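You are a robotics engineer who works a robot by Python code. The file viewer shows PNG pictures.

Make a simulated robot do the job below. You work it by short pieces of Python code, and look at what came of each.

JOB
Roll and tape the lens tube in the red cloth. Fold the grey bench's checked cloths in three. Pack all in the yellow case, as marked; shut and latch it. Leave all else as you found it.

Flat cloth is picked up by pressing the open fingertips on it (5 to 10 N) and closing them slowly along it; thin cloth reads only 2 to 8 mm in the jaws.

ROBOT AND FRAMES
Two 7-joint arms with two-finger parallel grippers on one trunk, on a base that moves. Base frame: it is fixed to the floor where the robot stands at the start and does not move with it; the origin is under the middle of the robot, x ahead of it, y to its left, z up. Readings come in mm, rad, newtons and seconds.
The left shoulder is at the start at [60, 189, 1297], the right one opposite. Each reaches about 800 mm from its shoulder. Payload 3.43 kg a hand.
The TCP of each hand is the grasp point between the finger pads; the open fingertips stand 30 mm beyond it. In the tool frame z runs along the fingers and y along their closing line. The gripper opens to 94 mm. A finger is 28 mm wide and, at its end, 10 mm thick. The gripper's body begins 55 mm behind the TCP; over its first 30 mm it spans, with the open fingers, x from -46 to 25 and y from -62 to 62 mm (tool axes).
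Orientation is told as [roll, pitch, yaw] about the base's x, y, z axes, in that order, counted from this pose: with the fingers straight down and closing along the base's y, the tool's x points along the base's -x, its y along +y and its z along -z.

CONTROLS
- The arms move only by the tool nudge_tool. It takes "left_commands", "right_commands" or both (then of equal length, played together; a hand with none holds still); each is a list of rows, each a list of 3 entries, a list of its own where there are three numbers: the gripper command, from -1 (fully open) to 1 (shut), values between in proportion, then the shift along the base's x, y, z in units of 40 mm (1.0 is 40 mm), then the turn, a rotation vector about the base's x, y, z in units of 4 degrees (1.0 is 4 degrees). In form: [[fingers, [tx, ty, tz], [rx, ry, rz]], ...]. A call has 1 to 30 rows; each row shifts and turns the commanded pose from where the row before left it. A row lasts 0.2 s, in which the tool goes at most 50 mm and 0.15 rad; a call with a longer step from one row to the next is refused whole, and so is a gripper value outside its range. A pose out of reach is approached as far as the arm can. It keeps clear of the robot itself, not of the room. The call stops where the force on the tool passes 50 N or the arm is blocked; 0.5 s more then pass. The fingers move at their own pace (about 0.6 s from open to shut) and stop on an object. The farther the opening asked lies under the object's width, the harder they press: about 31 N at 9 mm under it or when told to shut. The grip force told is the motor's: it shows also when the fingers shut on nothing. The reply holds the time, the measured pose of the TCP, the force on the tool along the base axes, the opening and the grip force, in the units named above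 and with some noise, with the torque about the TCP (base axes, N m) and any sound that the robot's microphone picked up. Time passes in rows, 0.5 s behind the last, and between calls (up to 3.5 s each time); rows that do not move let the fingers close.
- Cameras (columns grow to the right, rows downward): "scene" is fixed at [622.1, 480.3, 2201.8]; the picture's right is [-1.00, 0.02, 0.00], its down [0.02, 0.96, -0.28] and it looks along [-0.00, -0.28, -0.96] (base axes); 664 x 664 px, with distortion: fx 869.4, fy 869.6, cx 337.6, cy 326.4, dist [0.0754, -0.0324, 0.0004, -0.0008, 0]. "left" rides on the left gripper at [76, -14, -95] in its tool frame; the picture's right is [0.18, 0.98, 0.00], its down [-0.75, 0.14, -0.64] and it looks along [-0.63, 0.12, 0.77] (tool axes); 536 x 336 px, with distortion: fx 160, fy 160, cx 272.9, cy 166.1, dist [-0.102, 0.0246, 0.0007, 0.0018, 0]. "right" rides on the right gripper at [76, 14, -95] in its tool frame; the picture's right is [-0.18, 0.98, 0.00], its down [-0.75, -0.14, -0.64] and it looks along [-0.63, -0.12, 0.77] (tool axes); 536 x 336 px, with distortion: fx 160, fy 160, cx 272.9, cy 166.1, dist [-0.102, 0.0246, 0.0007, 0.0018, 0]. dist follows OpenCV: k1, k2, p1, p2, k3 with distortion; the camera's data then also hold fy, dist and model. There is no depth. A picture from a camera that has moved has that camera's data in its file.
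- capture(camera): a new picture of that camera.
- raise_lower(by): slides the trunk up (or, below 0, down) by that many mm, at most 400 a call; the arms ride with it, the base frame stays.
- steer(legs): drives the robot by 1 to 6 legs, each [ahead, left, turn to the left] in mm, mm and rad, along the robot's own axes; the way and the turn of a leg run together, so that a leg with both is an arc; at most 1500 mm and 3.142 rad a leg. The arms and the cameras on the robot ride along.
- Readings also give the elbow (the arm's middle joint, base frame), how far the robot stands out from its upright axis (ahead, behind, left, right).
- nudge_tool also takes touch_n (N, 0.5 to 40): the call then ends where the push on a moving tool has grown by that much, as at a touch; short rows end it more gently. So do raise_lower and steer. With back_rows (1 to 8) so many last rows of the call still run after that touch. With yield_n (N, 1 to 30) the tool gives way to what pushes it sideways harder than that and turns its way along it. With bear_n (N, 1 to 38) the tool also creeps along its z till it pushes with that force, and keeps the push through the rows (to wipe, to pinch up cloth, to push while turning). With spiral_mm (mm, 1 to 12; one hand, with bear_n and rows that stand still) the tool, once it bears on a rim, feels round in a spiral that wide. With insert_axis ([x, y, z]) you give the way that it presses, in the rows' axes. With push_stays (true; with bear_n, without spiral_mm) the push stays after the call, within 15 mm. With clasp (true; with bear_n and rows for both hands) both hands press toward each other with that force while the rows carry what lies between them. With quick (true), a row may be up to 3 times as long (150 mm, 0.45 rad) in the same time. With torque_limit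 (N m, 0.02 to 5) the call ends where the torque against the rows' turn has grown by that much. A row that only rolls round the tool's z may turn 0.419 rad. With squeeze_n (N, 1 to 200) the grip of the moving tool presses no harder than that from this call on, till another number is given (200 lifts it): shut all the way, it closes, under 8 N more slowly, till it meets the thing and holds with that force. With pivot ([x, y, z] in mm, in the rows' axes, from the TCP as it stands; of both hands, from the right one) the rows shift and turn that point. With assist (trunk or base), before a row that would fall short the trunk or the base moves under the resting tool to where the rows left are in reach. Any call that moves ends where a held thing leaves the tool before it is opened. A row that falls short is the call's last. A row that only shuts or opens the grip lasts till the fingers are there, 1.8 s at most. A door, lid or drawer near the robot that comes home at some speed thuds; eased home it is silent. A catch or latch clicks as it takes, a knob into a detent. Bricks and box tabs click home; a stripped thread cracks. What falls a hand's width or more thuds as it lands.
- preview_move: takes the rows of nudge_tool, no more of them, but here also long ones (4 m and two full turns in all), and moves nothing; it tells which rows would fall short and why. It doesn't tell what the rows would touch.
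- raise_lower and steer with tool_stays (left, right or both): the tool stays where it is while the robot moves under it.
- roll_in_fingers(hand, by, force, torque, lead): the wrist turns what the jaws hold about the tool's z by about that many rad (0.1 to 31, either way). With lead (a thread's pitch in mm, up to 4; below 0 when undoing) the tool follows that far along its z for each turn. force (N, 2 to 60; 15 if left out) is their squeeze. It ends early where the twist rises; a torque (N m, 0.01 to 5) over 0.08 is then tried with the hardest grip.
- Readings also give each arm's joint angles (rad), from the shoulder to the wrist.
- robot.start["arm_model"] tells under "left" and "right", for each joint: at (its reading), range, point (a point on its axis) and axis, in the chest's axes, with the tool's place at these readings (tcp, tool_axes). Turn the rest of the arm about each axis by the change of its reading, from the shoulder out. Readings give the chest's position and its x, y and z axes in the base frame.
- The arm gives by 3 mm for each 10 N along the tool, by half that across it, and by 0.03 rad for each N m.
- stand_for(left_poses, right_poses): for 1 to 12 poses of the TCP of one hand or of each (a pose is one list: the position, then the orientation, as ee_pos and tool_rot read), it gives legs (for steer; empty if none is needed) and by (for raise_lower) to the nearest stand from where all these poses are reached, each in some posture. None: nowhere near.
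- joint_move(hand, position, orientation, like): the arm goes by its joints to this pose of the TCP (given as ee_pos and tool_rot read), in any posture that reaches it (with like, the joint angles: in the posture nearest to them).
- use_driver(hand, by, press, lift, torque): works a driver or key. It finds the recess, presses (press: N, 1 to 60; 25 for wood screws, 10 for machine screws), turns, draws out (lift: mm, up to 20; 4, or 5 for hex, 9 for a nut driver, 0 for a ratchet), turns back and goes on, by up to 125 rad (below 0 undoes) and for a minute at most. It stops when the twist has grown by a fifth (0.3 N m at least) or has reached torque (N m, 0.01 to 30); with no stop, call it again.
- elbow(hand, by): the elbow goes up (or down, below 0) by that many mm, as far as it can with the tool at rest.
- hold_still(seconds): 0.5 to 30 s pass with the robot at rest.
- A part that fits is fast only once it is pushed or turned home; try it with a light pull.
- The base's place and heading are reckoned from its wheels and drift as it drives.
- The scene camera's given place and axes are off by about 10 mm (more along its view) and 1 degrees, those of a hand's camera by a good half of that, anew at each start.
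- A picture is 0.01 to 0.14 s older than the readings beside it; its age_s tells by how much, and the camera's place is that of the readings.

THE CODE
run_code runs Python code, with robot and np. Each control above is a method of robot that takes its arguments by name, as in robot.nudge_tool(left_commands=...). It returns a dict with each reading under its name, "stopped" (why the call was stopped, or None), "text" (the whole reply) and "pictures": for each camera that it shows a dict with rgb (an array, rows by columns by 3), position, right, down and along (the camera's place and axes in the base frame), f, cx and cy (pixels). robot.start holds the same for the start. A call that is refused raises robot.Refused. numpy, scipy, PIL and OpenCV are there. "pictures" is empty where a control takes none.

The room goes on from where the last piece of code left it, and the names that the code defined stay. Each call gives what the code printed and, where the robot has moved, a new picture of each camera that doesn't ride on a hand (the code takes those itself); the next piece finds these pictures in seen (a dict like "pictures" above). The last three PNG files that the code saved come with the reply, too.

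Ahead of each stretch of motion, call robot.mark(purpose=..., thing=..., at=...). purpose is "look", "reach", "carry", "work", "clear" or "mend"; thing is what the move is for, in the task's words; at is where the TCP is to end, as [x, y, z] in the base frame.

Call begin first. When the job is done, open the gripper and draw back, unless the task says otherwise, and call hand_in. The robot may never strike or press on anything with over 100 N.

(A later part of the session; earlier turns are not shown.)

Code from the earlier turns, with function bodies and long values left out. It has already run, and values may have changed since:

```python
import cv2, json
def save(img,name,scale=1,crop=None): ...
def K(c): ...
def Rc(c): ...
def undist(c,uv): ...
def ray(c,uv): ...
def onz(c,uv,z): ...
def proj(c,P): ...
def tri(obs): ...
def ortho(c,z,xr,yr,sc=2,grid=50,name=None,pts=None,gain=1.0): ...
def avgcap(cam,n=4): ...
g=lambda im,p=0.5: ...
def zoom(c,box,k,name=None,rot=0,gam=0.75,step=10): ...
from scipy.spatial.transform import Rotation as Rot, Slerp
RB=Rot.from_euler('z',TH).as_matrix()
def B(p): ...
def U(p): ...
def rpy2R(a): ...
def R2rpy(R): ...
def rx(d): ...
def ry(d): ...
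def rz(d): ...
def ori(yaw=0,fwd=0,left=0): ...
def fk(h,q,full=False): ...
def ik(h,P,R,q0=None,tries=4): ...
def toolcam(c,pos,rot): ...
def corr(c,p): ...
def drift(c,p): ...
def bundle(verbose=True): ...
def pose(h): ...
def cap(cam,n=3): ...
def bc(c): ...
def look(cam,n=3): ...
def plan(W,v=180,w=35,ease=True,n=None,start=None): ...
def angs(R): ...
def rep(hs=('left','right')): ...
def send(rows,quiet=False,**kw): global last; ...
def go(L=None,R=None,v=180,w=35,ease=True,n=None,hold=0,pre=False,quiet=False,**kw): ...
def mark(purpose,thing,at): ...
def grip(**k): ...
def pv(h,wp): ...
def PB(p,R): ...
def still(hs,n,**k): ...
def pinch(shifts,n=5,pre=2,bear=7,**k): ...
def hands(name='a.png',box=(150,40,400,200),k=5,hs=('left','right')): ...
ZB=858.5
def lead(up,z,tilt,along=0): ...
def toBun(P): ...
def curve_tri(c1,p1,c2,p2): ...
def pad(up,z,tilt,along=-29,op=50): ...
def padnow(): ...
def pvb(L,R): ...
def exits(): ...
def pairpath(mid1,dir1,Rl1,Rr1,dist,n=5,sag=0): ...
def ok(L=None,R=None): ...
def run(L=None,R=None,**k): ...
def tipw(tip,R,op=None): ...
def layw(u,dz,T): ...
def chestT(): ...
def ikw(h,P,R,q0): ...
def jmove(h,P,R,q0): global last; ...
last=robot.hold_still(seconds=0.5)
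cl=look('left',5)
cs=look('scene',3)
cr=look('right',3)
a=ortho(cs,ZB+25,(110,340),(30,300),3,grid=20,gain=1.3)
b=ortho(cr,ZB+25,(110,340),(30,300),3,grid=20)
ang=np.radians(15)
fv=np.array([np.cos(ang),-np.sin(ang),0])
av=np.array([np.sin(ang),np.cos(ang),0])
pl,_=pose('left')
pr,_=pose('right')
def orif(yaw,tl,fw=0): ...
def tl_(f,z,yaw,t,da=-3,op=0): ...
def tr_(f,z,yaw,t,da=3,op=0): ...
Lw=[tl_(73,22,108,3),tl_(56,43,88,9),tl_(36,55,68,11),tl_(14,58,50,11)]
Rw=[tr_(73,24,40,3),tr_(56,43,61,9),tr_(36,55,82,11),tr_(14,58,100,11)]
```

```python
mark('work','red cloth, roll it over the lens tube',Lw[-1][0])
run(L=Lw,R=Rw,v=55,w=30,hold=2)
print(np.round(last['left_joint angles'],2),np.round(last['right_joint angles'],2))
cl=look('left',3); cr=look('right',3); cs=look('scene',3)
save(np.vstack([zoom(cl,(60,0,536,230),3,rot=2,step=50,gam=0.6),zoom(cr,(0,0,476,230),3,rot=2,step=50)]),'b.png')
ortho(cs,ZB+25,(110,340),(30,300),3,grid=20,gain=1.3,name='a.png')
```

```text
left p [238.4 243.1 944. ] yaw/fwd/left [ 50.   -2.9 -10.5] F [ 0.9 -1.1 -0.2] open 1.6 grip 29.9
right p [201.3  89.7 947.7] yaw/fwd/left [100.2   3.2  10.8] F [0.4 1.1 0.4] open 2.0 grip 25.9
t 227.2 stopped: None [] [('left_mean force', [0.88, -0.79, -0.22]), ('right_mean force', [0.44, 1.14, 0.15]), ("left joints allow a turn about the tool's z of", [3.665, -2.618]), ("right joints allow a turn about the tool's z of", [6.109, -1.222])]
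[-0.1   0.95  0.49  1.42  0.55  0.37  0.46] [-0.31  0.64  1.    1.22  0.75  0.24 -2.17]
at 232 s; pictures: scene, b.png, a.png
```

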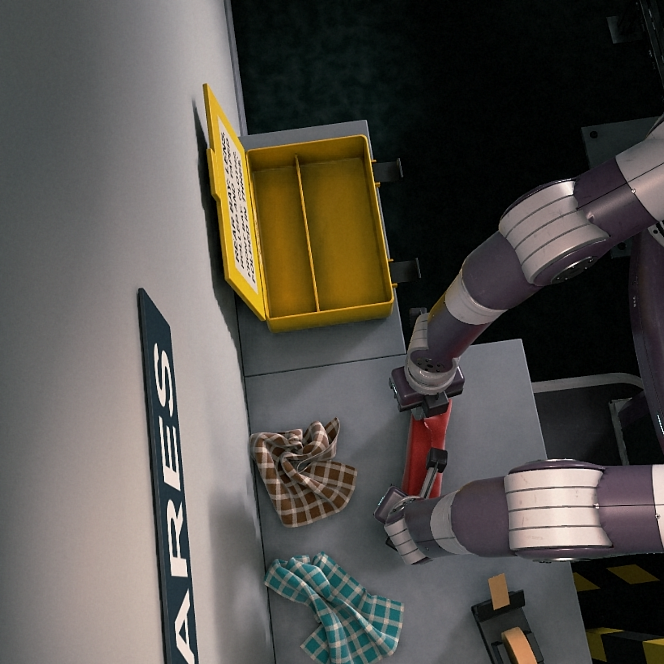

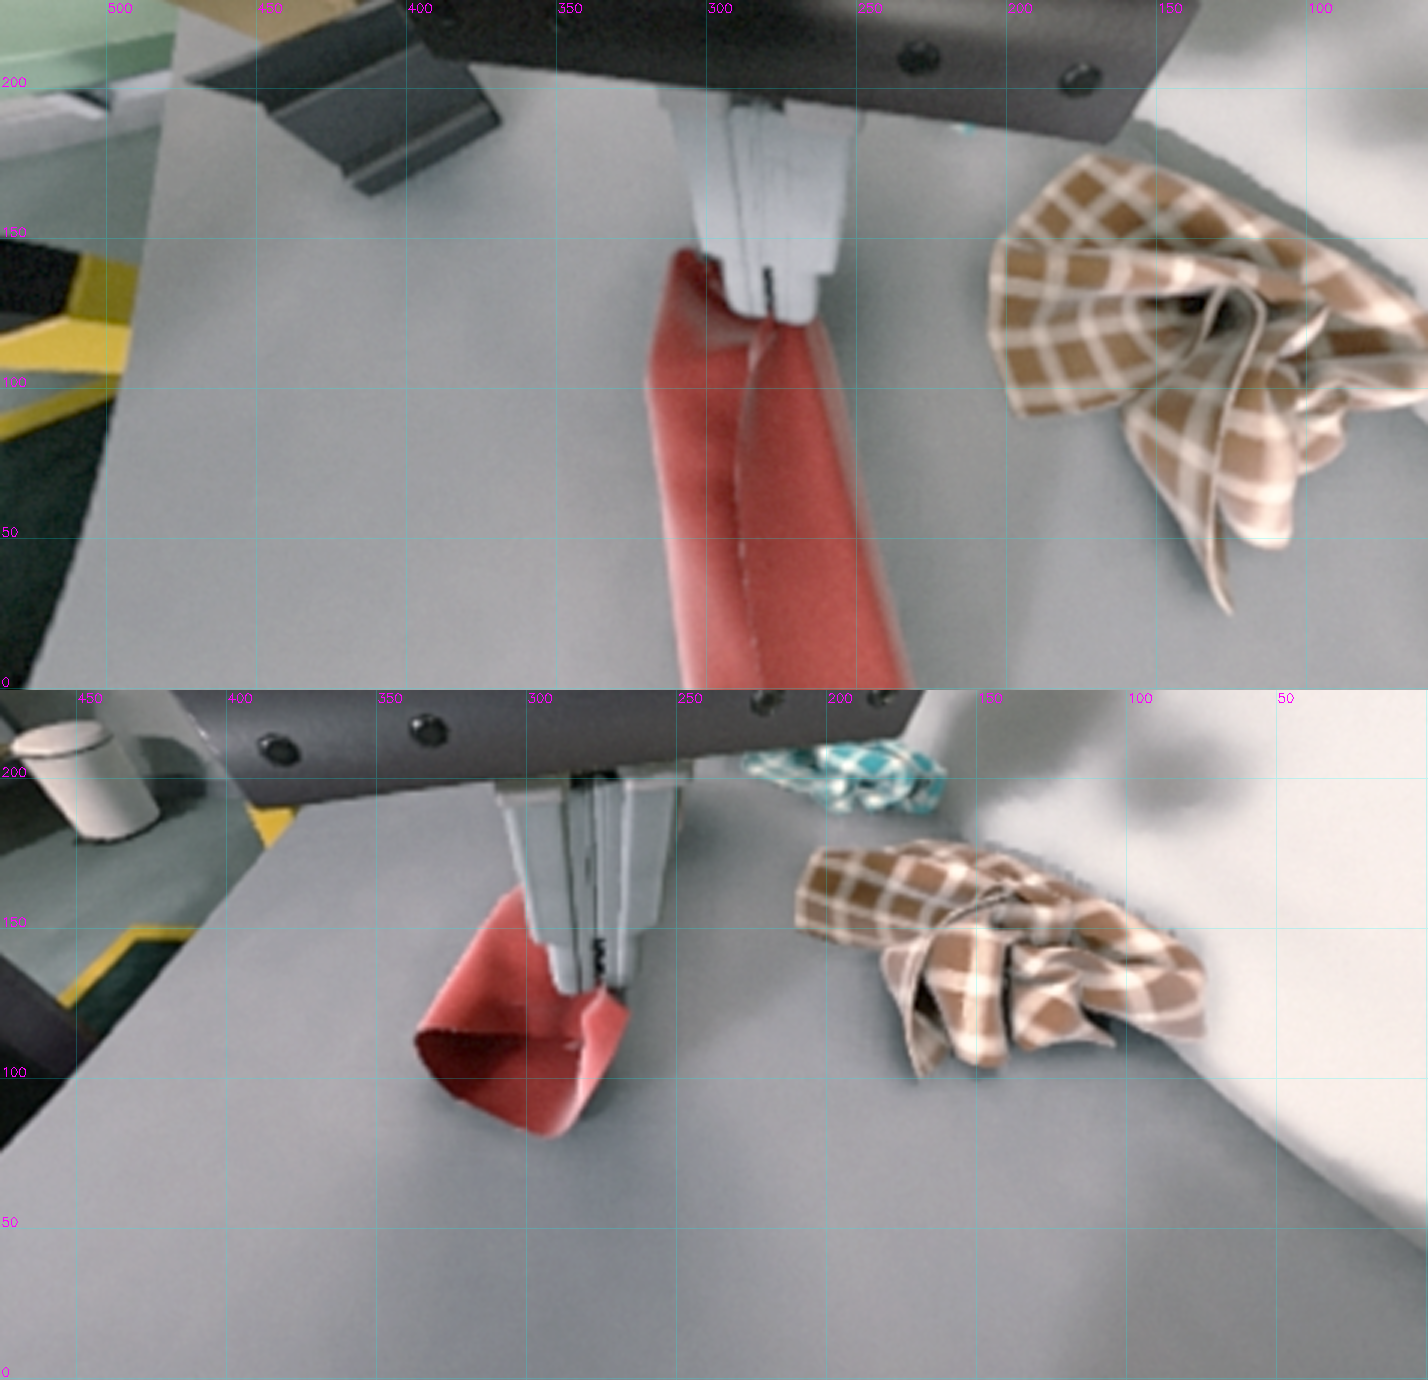

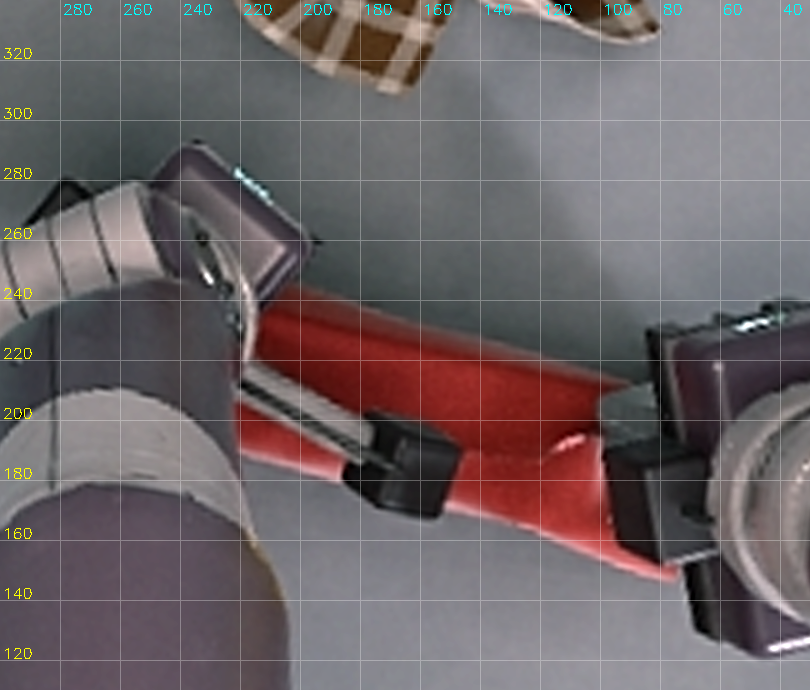

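```python
save(np.hstack([zoom(cl,(210,0,340,160),6,rot=2,step=50,gam=0.7),zoom(cr,(240,40,370,200),6,rot=2,step=50)]),'b.png')
a=ortho(cl,ZB+45,(140,290),(110,290),4,grid=20,gain=1.2)
b=ortho(cs,ZB+45,(140,290),(60,240),4,grid=20,gain=1.3)
save(np.hstack([a,b]),'a.png')
```

```text
at 232 s; pictures: b.png, a.png
```

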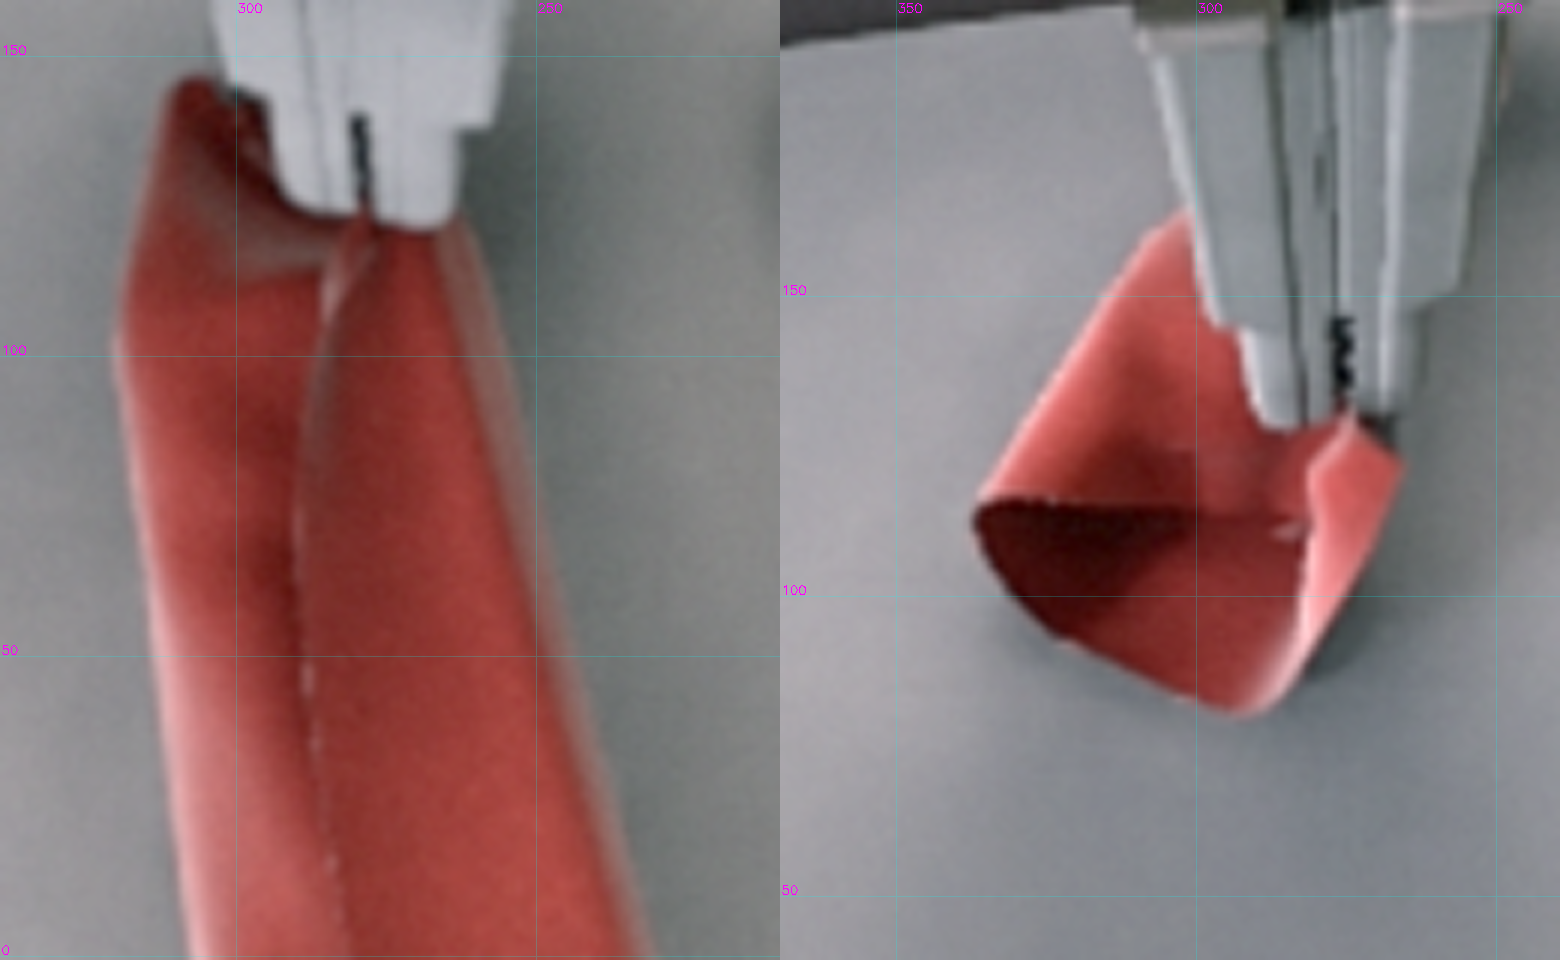

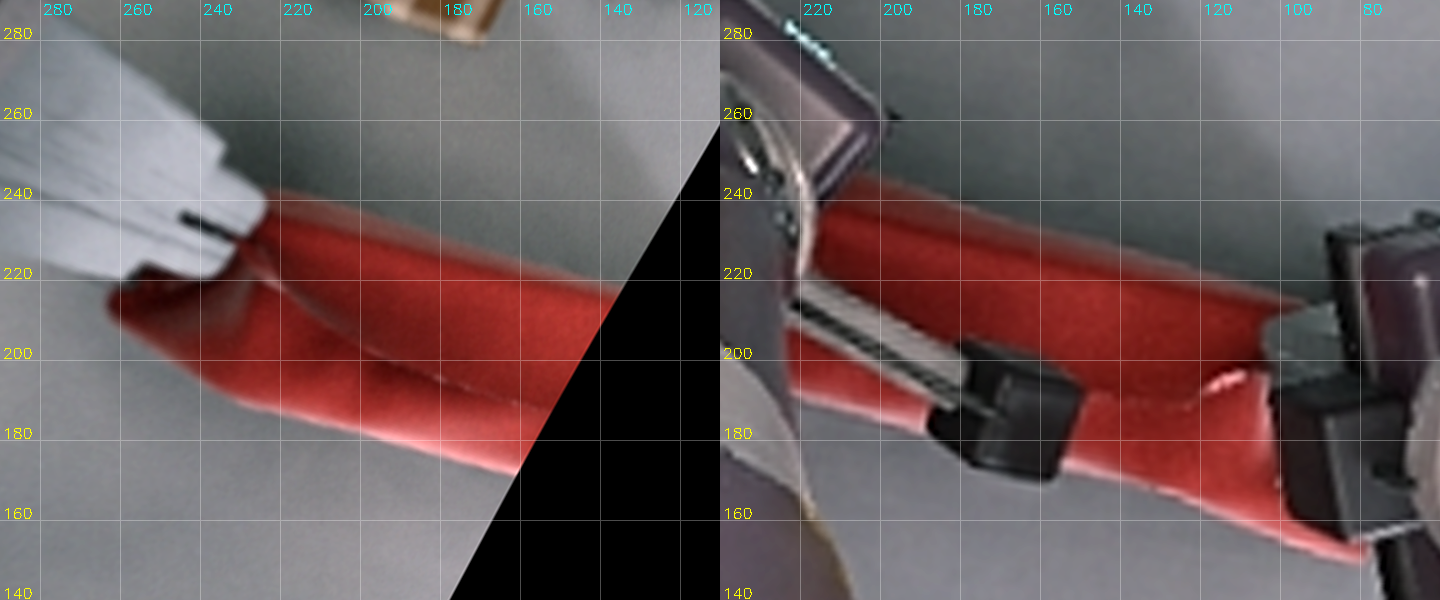

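```python
Lw=[tl_(5,54,41,11),tl_(-3,47,34,11)]
Rw=[tr_(5,56,110,11),tr_(-3,52,118,11)]
mark('work','red cloth, draw it snug round the lens tube',Lw[-1][0])
run(L=Lw,R=Rw,v=35,w=25,hold=2)
print(np.round(last['left_joint angles'],2),np.round(last['right_joint angles'],2))
cl=look('left',3); cr=look('right',3); cs=look('scene',3)
save(np.hstack([zoom(cl,(190,0,340,170),5,rot=2,step=50,gam=0.7),zoom(cr,(230,40,380,210),5,rot=2,step=50)]),'b.png')
a=ortho(cl,ZB+45,(140,290),(110,290),4,grid=20,gain=1.2)
b=ortho(cs,ZB+45,(140,290),(60,240),4,grid=20,gain=1.3)
save(np.hstack([a,b]),'a.png')
```

```text
left p [219.8 246.1 936.6] yaw/fwd/left [ 34.4  -2.8 -10.9] F [ 1.1 -0.2  0.1] open 1.6 grip 30.7
right p [184.8  94.8 941.6] yaw/fwd/left [118.3   2.8  10.2] F [0.3 0.4 0. ] open 2.0 grip 26.2
t 233.9 stopped: None [] [('left_mean force', [1.02, -0.01, 0.1]), ('right_mean force', [0.53, 0.29, 0.02]), ("left joints allow a turn about the tool's z of", [3.316, -3.142]), ("right joints allow a turn about the tool's z of", [6.283, -0.873])]
[-0.09  0.89  0.62  1.4   0.64  0.33  0.09] [-0.34  0.57  1.13  1.15  0.71  0.24 -2.42]
at 234 s; pictures: scene, b.png, a.png
```

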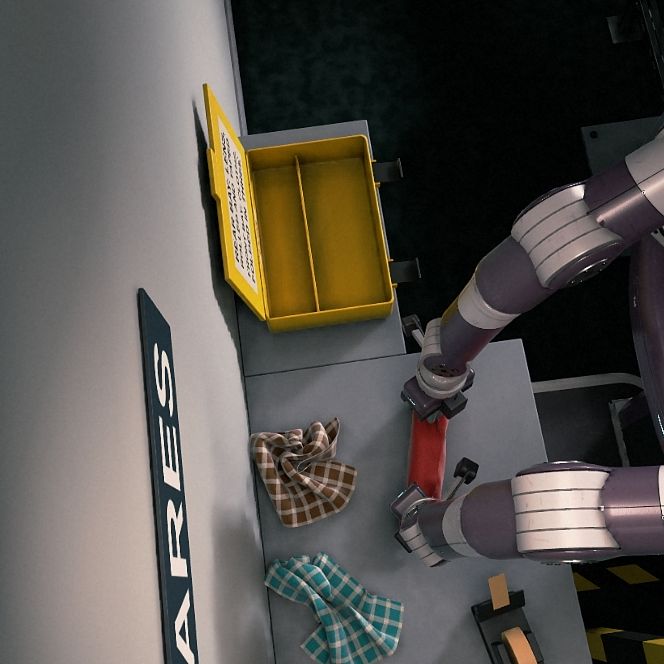

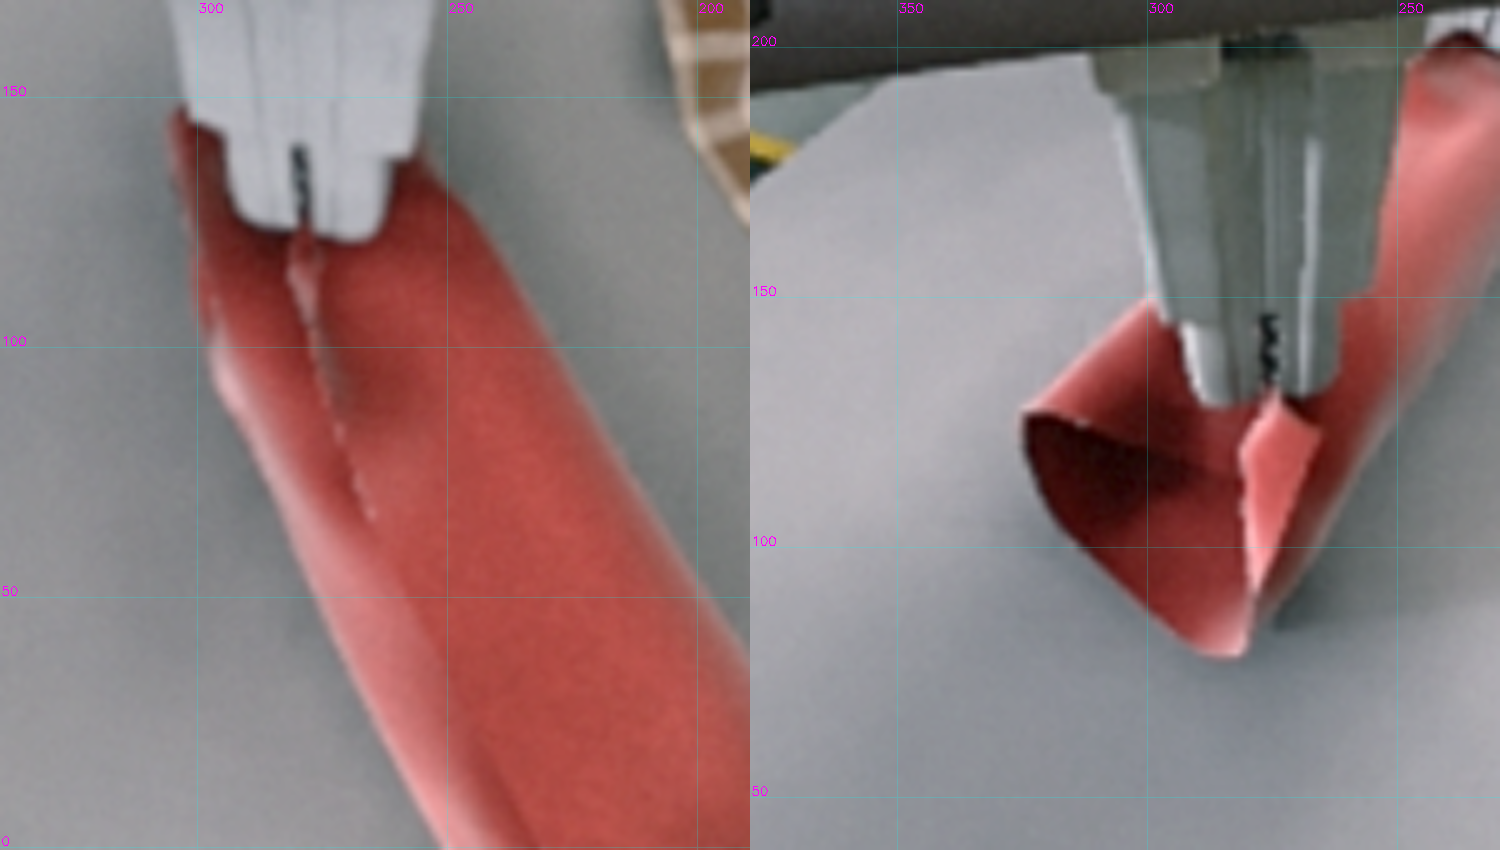

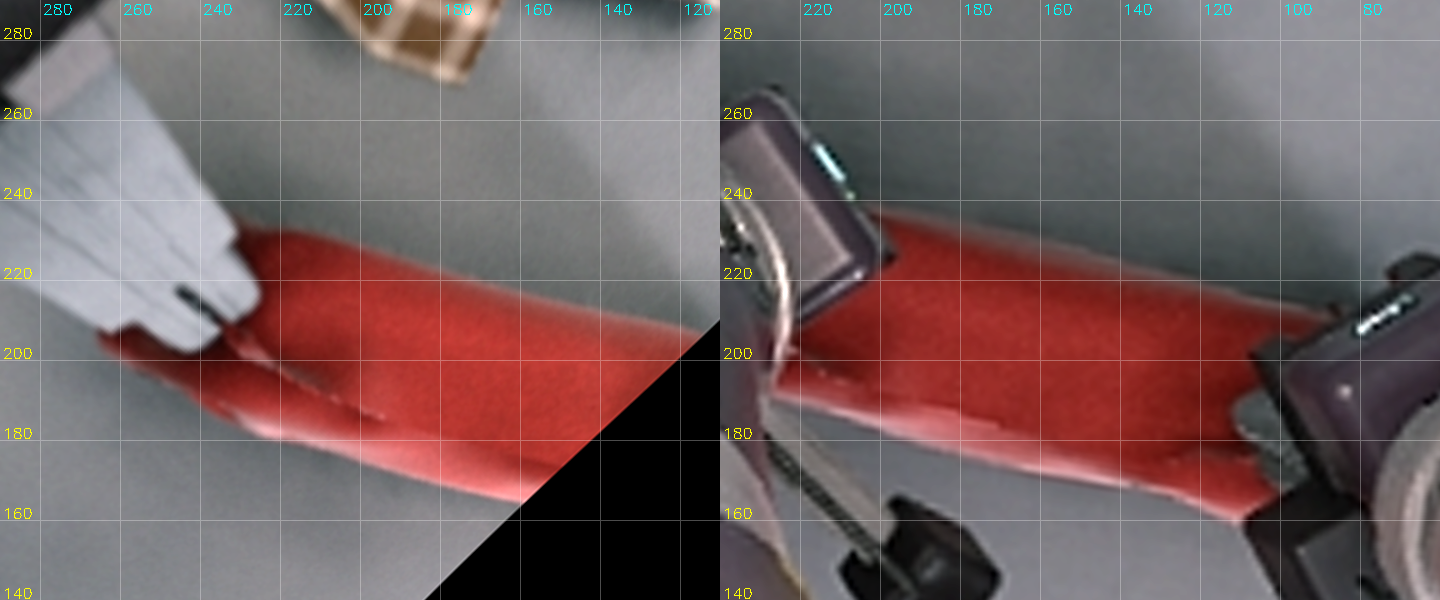

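```python
Tt=np.array([141.5,344,980.8]); Tr=np.array([132.3,386.5,925.4])
dT=(Tr-Tt)/np.linalg.norm(Tr-Tt); wT=np.array([0.972,0.234,-0.02]); wT-=dT*(wT@dT); wT/=np.linalg.norm(wT)
def Rstrip(d,w,phi):
    c,s=np.cos(np.radians(phi)),np.sin(np.radians(phi))
    z=d*c+w*s; x=-(w*c-d*s); return np.array([x,np.cross(z,x),z]).T
PH=20
Rp=Rstrip(dT,wT,PH); print(Rp.round(2),angs(Rp))
tipG=Tt+dT*15
pre=tipw(tipG-Rp[:,2]*40,Rp,30)
q=np.array(last['left_joint angles'])
e,qp=ikw('left',pre[0],Rp,[0,0.7,0.7,1.4,1.3,-0.7,-1.0]); print(pre[0].round(),e,qp.round(2))
C=np.array([199,155,ZB])
for al in (25,35,45):
    dA=fv*np.cos(np.radians(al))-np.array([0,0,1])*np.sin(np.radians(al))
    Ra=Rstrip(dA,-av,PH); P=tipw(C+fv*-38+av*10+[0,0,55],Ra)[0]
    e,qa=ikw('left',P,Ra,[-0.3,0.7,0.7,1.6,0,-0.8,1.5]); print(al,P.round(),angs(Ra),round(e,1),qa.round(2))
    print(pv('left',[((220,246,1000),ori(20),30),(P+[0,0,60],Ra),(P,Ra)]))
```

```text
[[-0.96 -0.17  0.21]
 [ 0.    0.77  0.64]
 [-0.27  0.62 -0.74]] [10.1 12.2 41. ]
[ 125.  308. 1021.] 0.0012842136977179927 [-0.55  0.62  0.75  1.82  1.76 -0.73 -1.08]
25 [143. 191. 925.] [-143.    47.2  -54.2] 0.0 [-0.13  0.98  1.36  1.21 -0.46 -1.53 -1.61]
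left hand would fall short: row 17, 18, 19, 20, 21, 22, 23, 24, 25 (row 17: joint 3, 5, 6 at its end (1 is at the shoulder); short by 4.0 mm and 0.07 rad; another posture of the arm reaches the last pose; with assist the robot looks for a place from which the rows are in reach)
35 [145. 190. 930.] [-132.8   40.9  -44.5] 0.0 [-0.14  0.84  1.32  1.35 -0.45 -1.33 -1.52]
left hand would fall short: row 17, 18, 19, 20, 21, 22, 23, 24 (row 17: joint 3, 5 at its end (1 is at the shoulder); short by 4.0 mm and 0.122 rad; another posture of the arm reaches the last pose; with assist the robot looks for a place from which the rows are in reach)
45 [148. 190. 933.] [-124.9   33.6  -37.1] 0.0 [-0.16  0.72  1.27  1.44 -0.47 -1.1  -1.42]
left hand would fall short: row 15, 16, 17, 18, 19, 20, 21, 22, 23 (row 15: joint 3, 5 at its end (1 is at the shoulder); short by 5.0 mm and 0.105 rad; another posture of the arm reaches the last pose; with assist the robot looks for a place from which the rows are in reach)
at 234 s; pictures: scene
```

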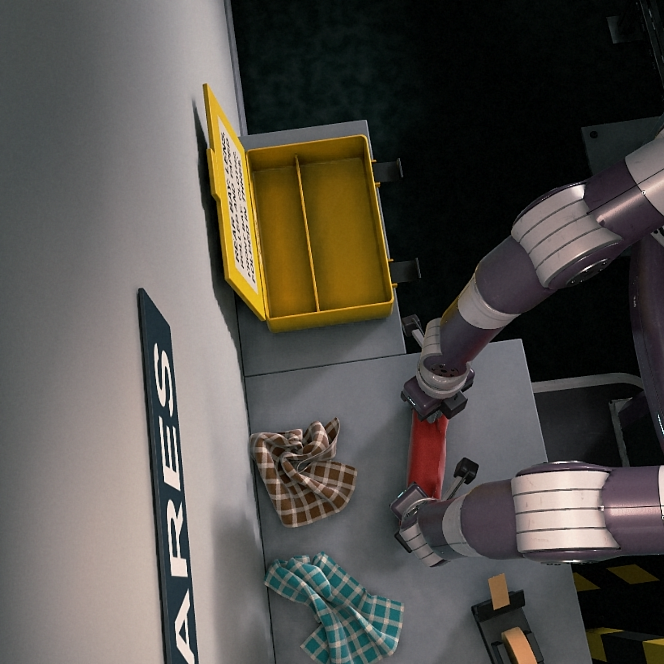

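```python
p,R=pose('left'); e124=np.array([np.cos(np.radians(124)),np.sin(np.radians(124)),0])
mark('clear','red cloth, left corner',p+[-15,25,70])
run(L=[(p+e124*3,R,8),(p+e124*7+[0,0,2],R,18),(p+e124*10+[0,0,25],R,22),(p+[-15,25,70],ori(20,3,-3),30)],v=[12,14,70,130])
print(np.round(last['left_joint angles'],2))
cl=look('left',3); cr=look('right',3); cs=look('scene',3)
save(np.hstack([zoom(cl,(150,0,340,170),4,rot=2,step=50,gam=0.7),zoom(cr,(190,40,380,210),4,rot=2,step=50)]),'b.png')
a=ortho(cl,ZB+45,(140,290),(110,290),4,grid=20,gain=1.2)
b=ortho(cs,ZB+45,(140,290),(80,280),4,grid=20,gain=1.3)
save(np.hstack([a,b]),'a.png')
```

```text
left p [ 205.5  271.2 1007. ] yaw/fwd/left [19.7  3.  -3.2] F [ 0.7  0.2 -0.2] open 30.4 grip 0.1
t 236.4 stopped: None [] [("left joints allow a turn about the tool's z of", [3.316, -3.142])]
[-0.11  0.63  0.57  1.71  0.3   0.17  0.18]
at 236 s; pictures: scene, b.png, a.png
```

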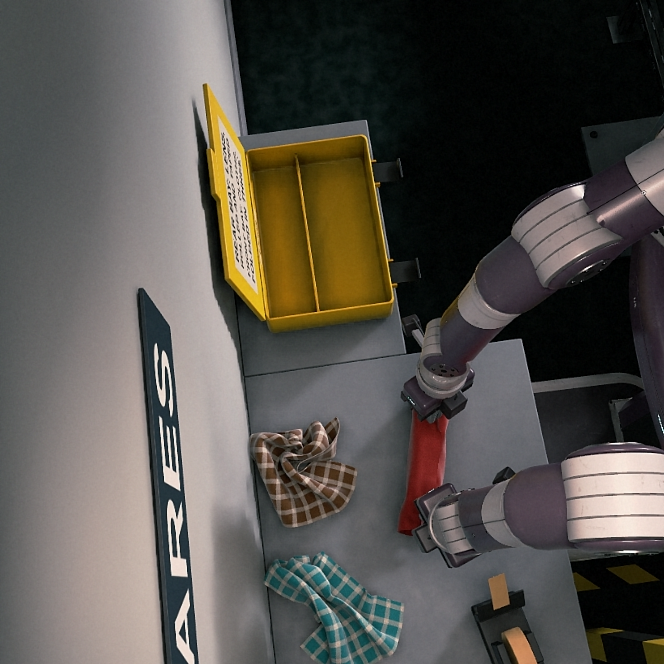

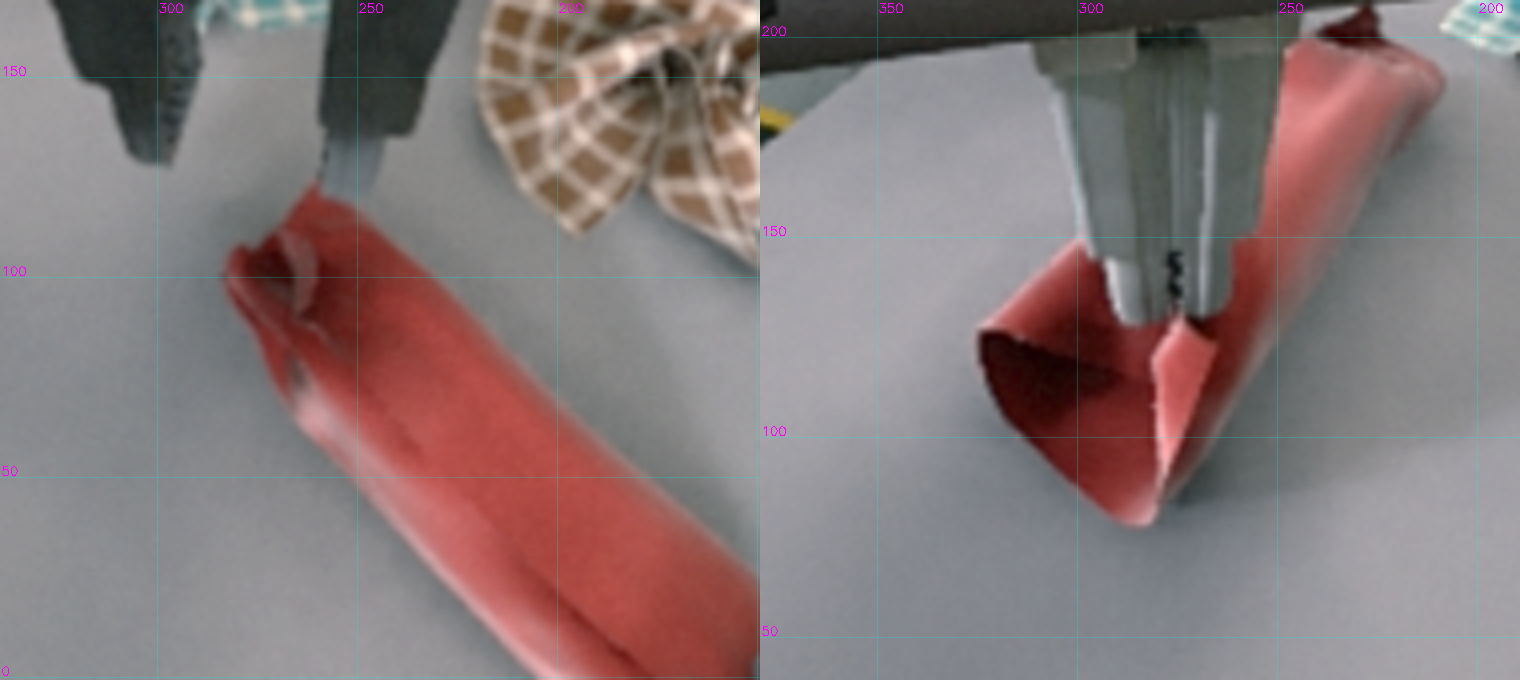

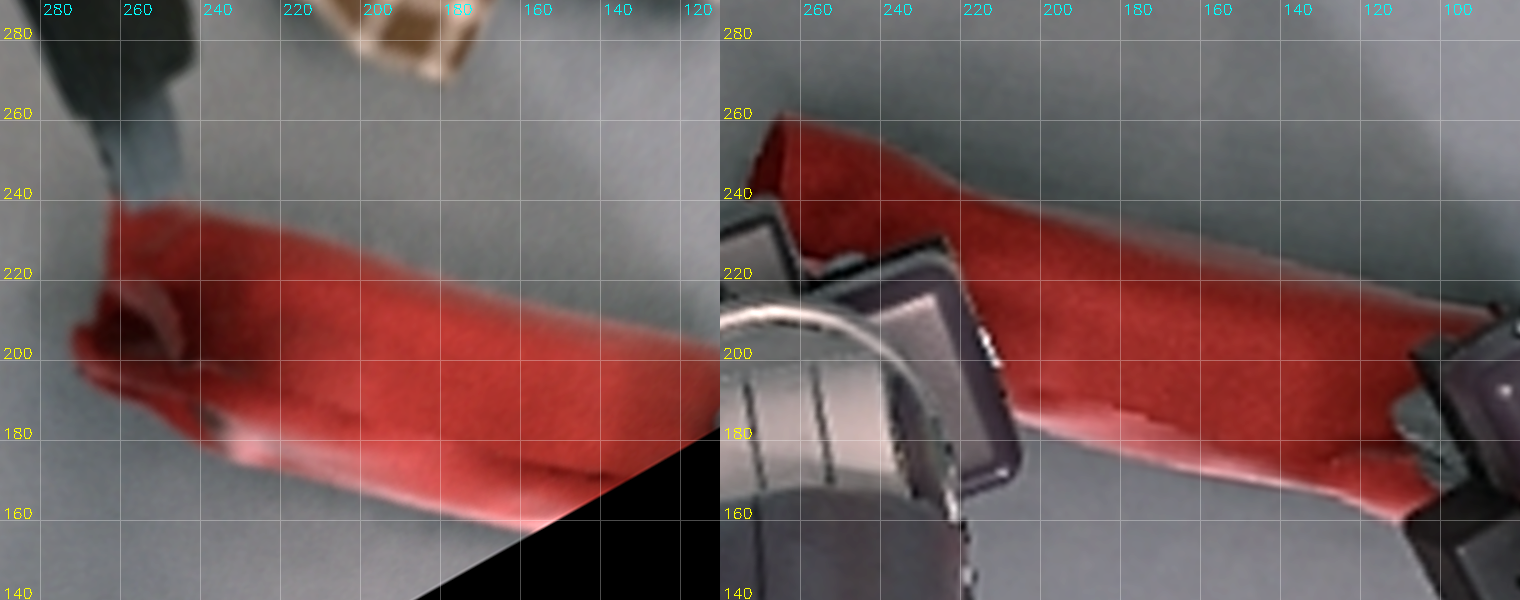

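```python
def fkw(h,q,full=False):
    c,A=chestT(); P,R,pts=fk(h,q,True)
    return (U(A.T@P+c),RB.T@A.T@R)+((np.array([U(A.T@x+c) for x in pts]),) if full else ())
q=np.array(last['left_joint angles'])
e,qp=ikw('left',pre[0],Rp,[-0.5,0.62,0.7,1.8,1.7,-0.7,-1.0]); print(qp.round(2))
for s in np.linspace(0,1,7):
    P,R,pts=fkw('left',q+(qp-q)*s,True); print(round(s,2),'tip',(P+R[:,2]*30).round(),'cam',(P+R@[76,-14,-95]).round(),'wrist',pts[5].round(),'elbow',pts[3].round())
print('right wrist',fkw('right',np.array(last['right_joint angles']),True)[2].round())
```

```text
[-0.55  0.64  0.71  1.85  1.75 -0.73 -1.07]
0.0 tip [205. 269. 977.] cam [ 132.  237. 1101.] wrist [ 193.  282. 1212.] elbow [ 101.  293. 1468.]
0.17 tip [213. 250. 971.] cam [ 127.  218. 1086.] wrist [ 178.  259. 1204.] elbow [  99.  275. 1464.]
0.33 tip [216. 245. 968.] cam [ 119.  207. 1072.] wrist [ 161.  238. 1196.] elbow [  95.  256. 1460.]
0.5 tip [210. 254. 967.] cam [ 107.  205. 1060.] wrist [ 143.  219. 1189.] elbow [  90.  238. 1456.]
0.67 tip [194. 273. 970.] cam [  89.  211. 1053.] wrist [ 123.  203. 1183.] elbow [  83.  220. 1452.]
0.83 tip [168. 299. 980.] cam [  65.  223. 1053.] wrist [ 103.  189. 1177.] elbow [  75.  203. 1448.]
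1.0 tip [131. 327. 998.] cam [  34.  237. 1061.] wrist [  81.  177. 1172.] elbow [  66.  186. 1444.]
right wrist [[-156.  -53. 1216.]
 [-156.  -53. 1316.]
 [ -74.  -26. 1449.]
 [  70.   23. 1394.]
 [ 125.   42. 1320.]
 [ 174.   58. 1144.]
 [ 177.   71. 1075.]]
at 236 s; pictures: none, as the robot has not moved
```

```python
pre=tipw(tipG-Rp[:,2]*50,Rp,30)
mark('reach','tape strip',pre[0])
jmove('left',pre[0],Rp,qp)
cl=look('left',5); cs=look('scene',3)
im=zoom(cl,(150,0,400,200),5,rot=2,step=50,gam=0.8)
for P in [(153.4,346.9,979.6),(129.6,341,981.9),(144.5,389.4,926),(120,383.7,924.8)]:
    uv=proj(cl,np.array([P],float))[0]; print(uv.round(1))
    cv2.circle(im,(int(im.shape[1]-1-(uv[0]-150+0.5)*5),int(im.shape[0]-1-(uv[1]+0.5)*5)),5,(255,0,0),1)
save(im,'a.png')
```

```text
like 0.0 [-0.58  0.63  0.69  1.87  1.79 -0.73 -1.09]
left p [ 123.1  301.3 1028.4] yaw/fwd/left [ 9.9 12.1 41.1] F [ 1.4 -1.   0.5] open 30.4 grip 0.0
t 238.6 stopped: None [] []
[-0.579, 0.654, 0.674, 1.871, 1.782, -0.728, -1.073]
[271.1 130.5]
[276.2 116.1]
[275.4  93.8]
[278.7  76.6]
at 239 s; pictures: scene, a.png
```

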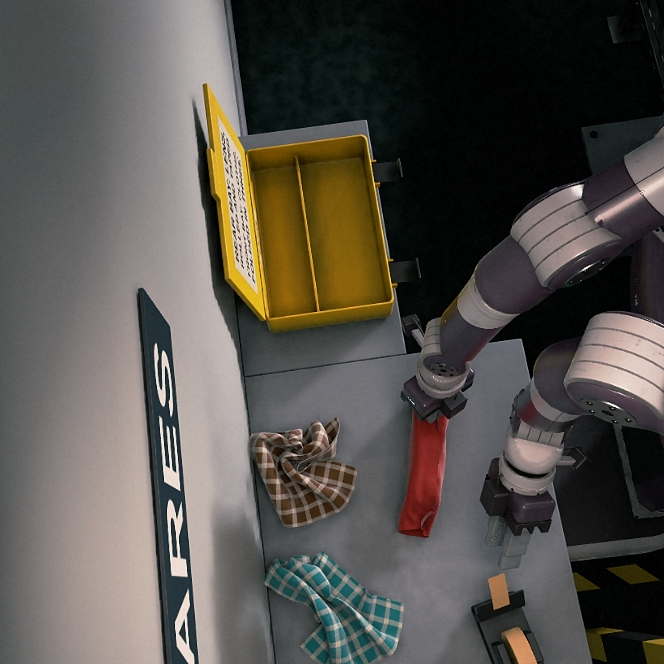

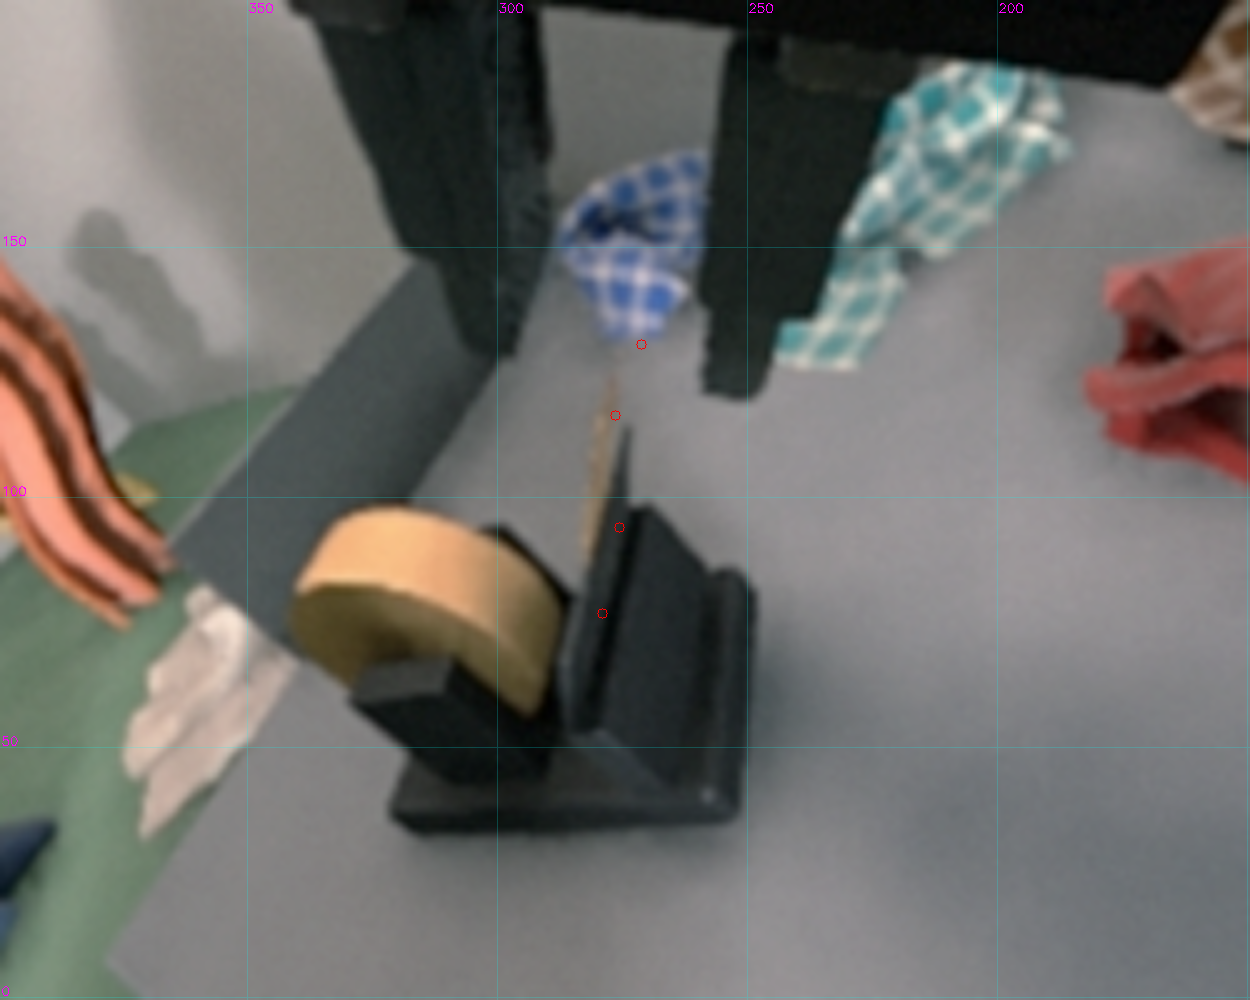

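```python
cl=look('left',8); cs=look('scene',6)
save(np.hstack([zoom(cl,(250,50,310,140),11,rot=2,step=10,gam=0.7),zoom(cs,(465,540,545,630),11,step=10,gam=0.7)]),'a.png')
p,R=pose('left')
for t in (0,20,30,50,65): print(t,proj(cl,np.array([p+R[:,2]*t+R[:,0]*x for x in(-14,0,14)])).round(1).tolist())
```

```text
0 [[271.2, 171.9], [274.9, 158.0], [279.2, 141.9]]
20 [[271.4, 156.5], [274.7, 143.3], [278.4, 128.2]]
30 [[271.5, 150.0], [274.6, 137.1], [278.1, 122.6]]
50 [[271.6, 138.9], [274.5, 126.8], [277.6, 113.2]]
65 [[271.8, 131.9], [274.4, 120.3], [277.3, 107.5]]
at 239 s; pictures: a.png
```

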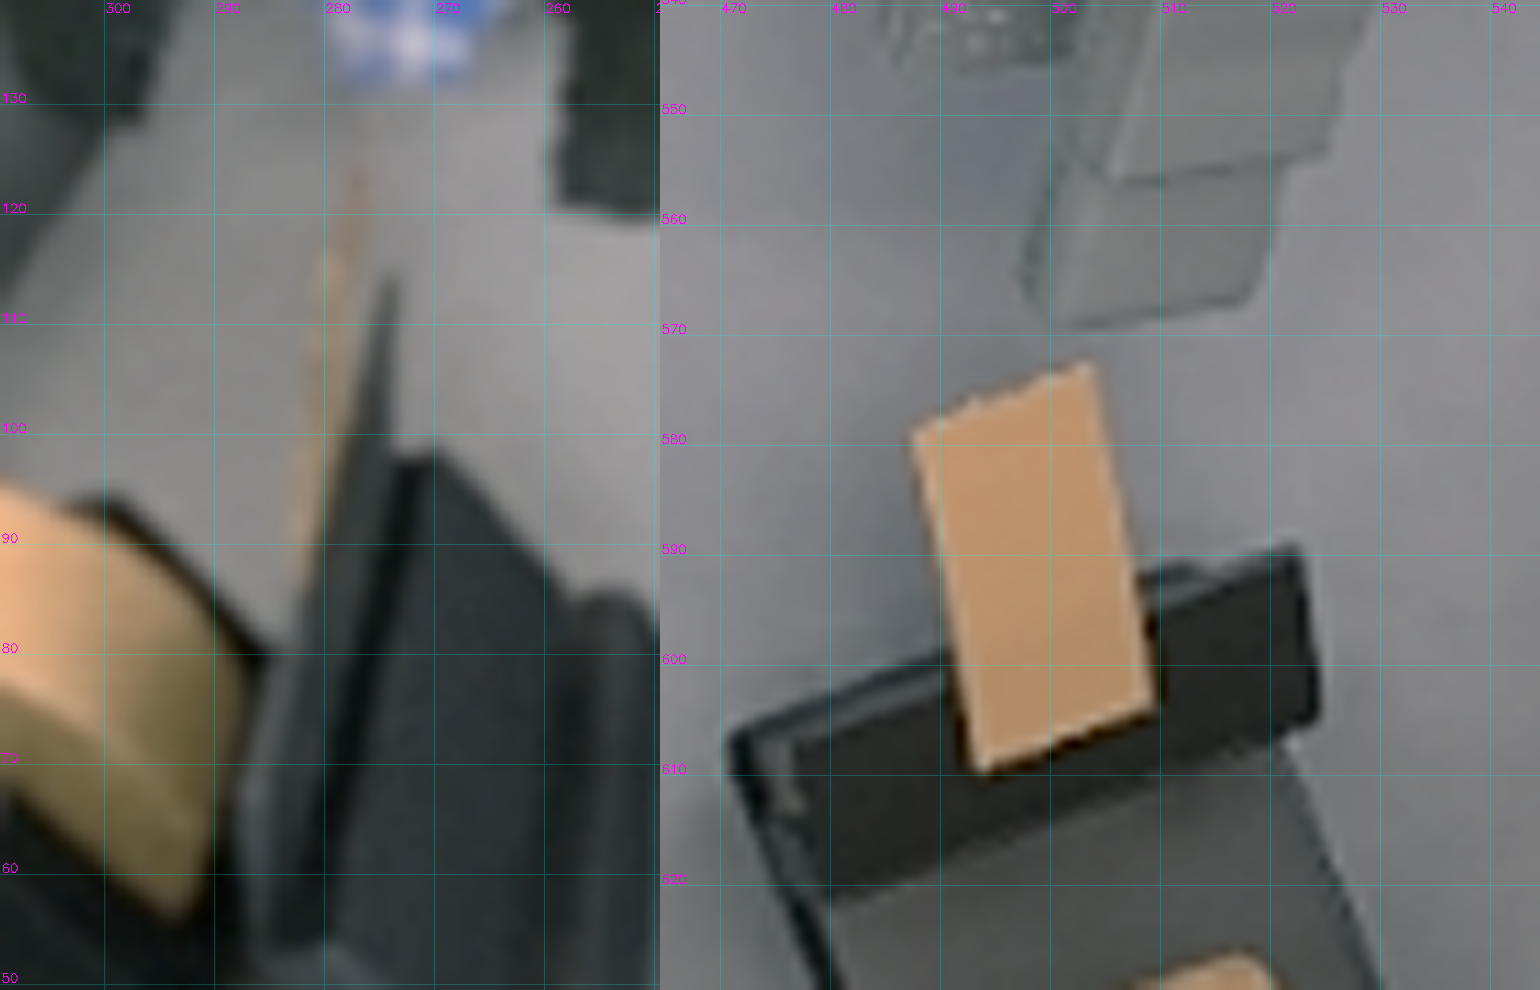

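```python
tipG2=tipG+Rp[:,1]*3.7
G=tipw(tipG2,Rp,16)
mark('reach','tape strip',G[0])
run(L=[tipw(tipG2-Rp[:,2]*25,Rp,22),G],v=60)
cl=look('left',4)
a=zoom(cl,(240,70,320,170),8,rot=2,step=10,gam=0.6)
grip(left=0,n=3,hold=1)
cl=look('left',4)
save(np.hstack([a,zoom(cl,(240,70,320,170),8,rot=2,step=10,gam=0.6)]),'a.png')
```

```text
left p [132.4 336.6 993.5] yaw/fwd/left [10.3 12.2 40.7] F [ 1.  -0.3  0.5] open 16.7 grip 0.1
t 240.4 stopped: None [] [("left joints allow a turn about the tool's z of", [2.094, -4.363])]
left p [132.5 337.4 993.5] yaw/fwd/left [10.1 12.1 40.7] F [ 0.8 -0.5  0.3] open 1.4 grip 31.2
t 241.8 stopped: None [] [('left_mean force', [1.05, -0.47, 0.54]), ('right_mean force', [0.45, 0.3, 0.0]), ("left joints allow a turn about the tool's z of", [2.094, -4.363])]
at 242 s; pictures: scene, a.png
```

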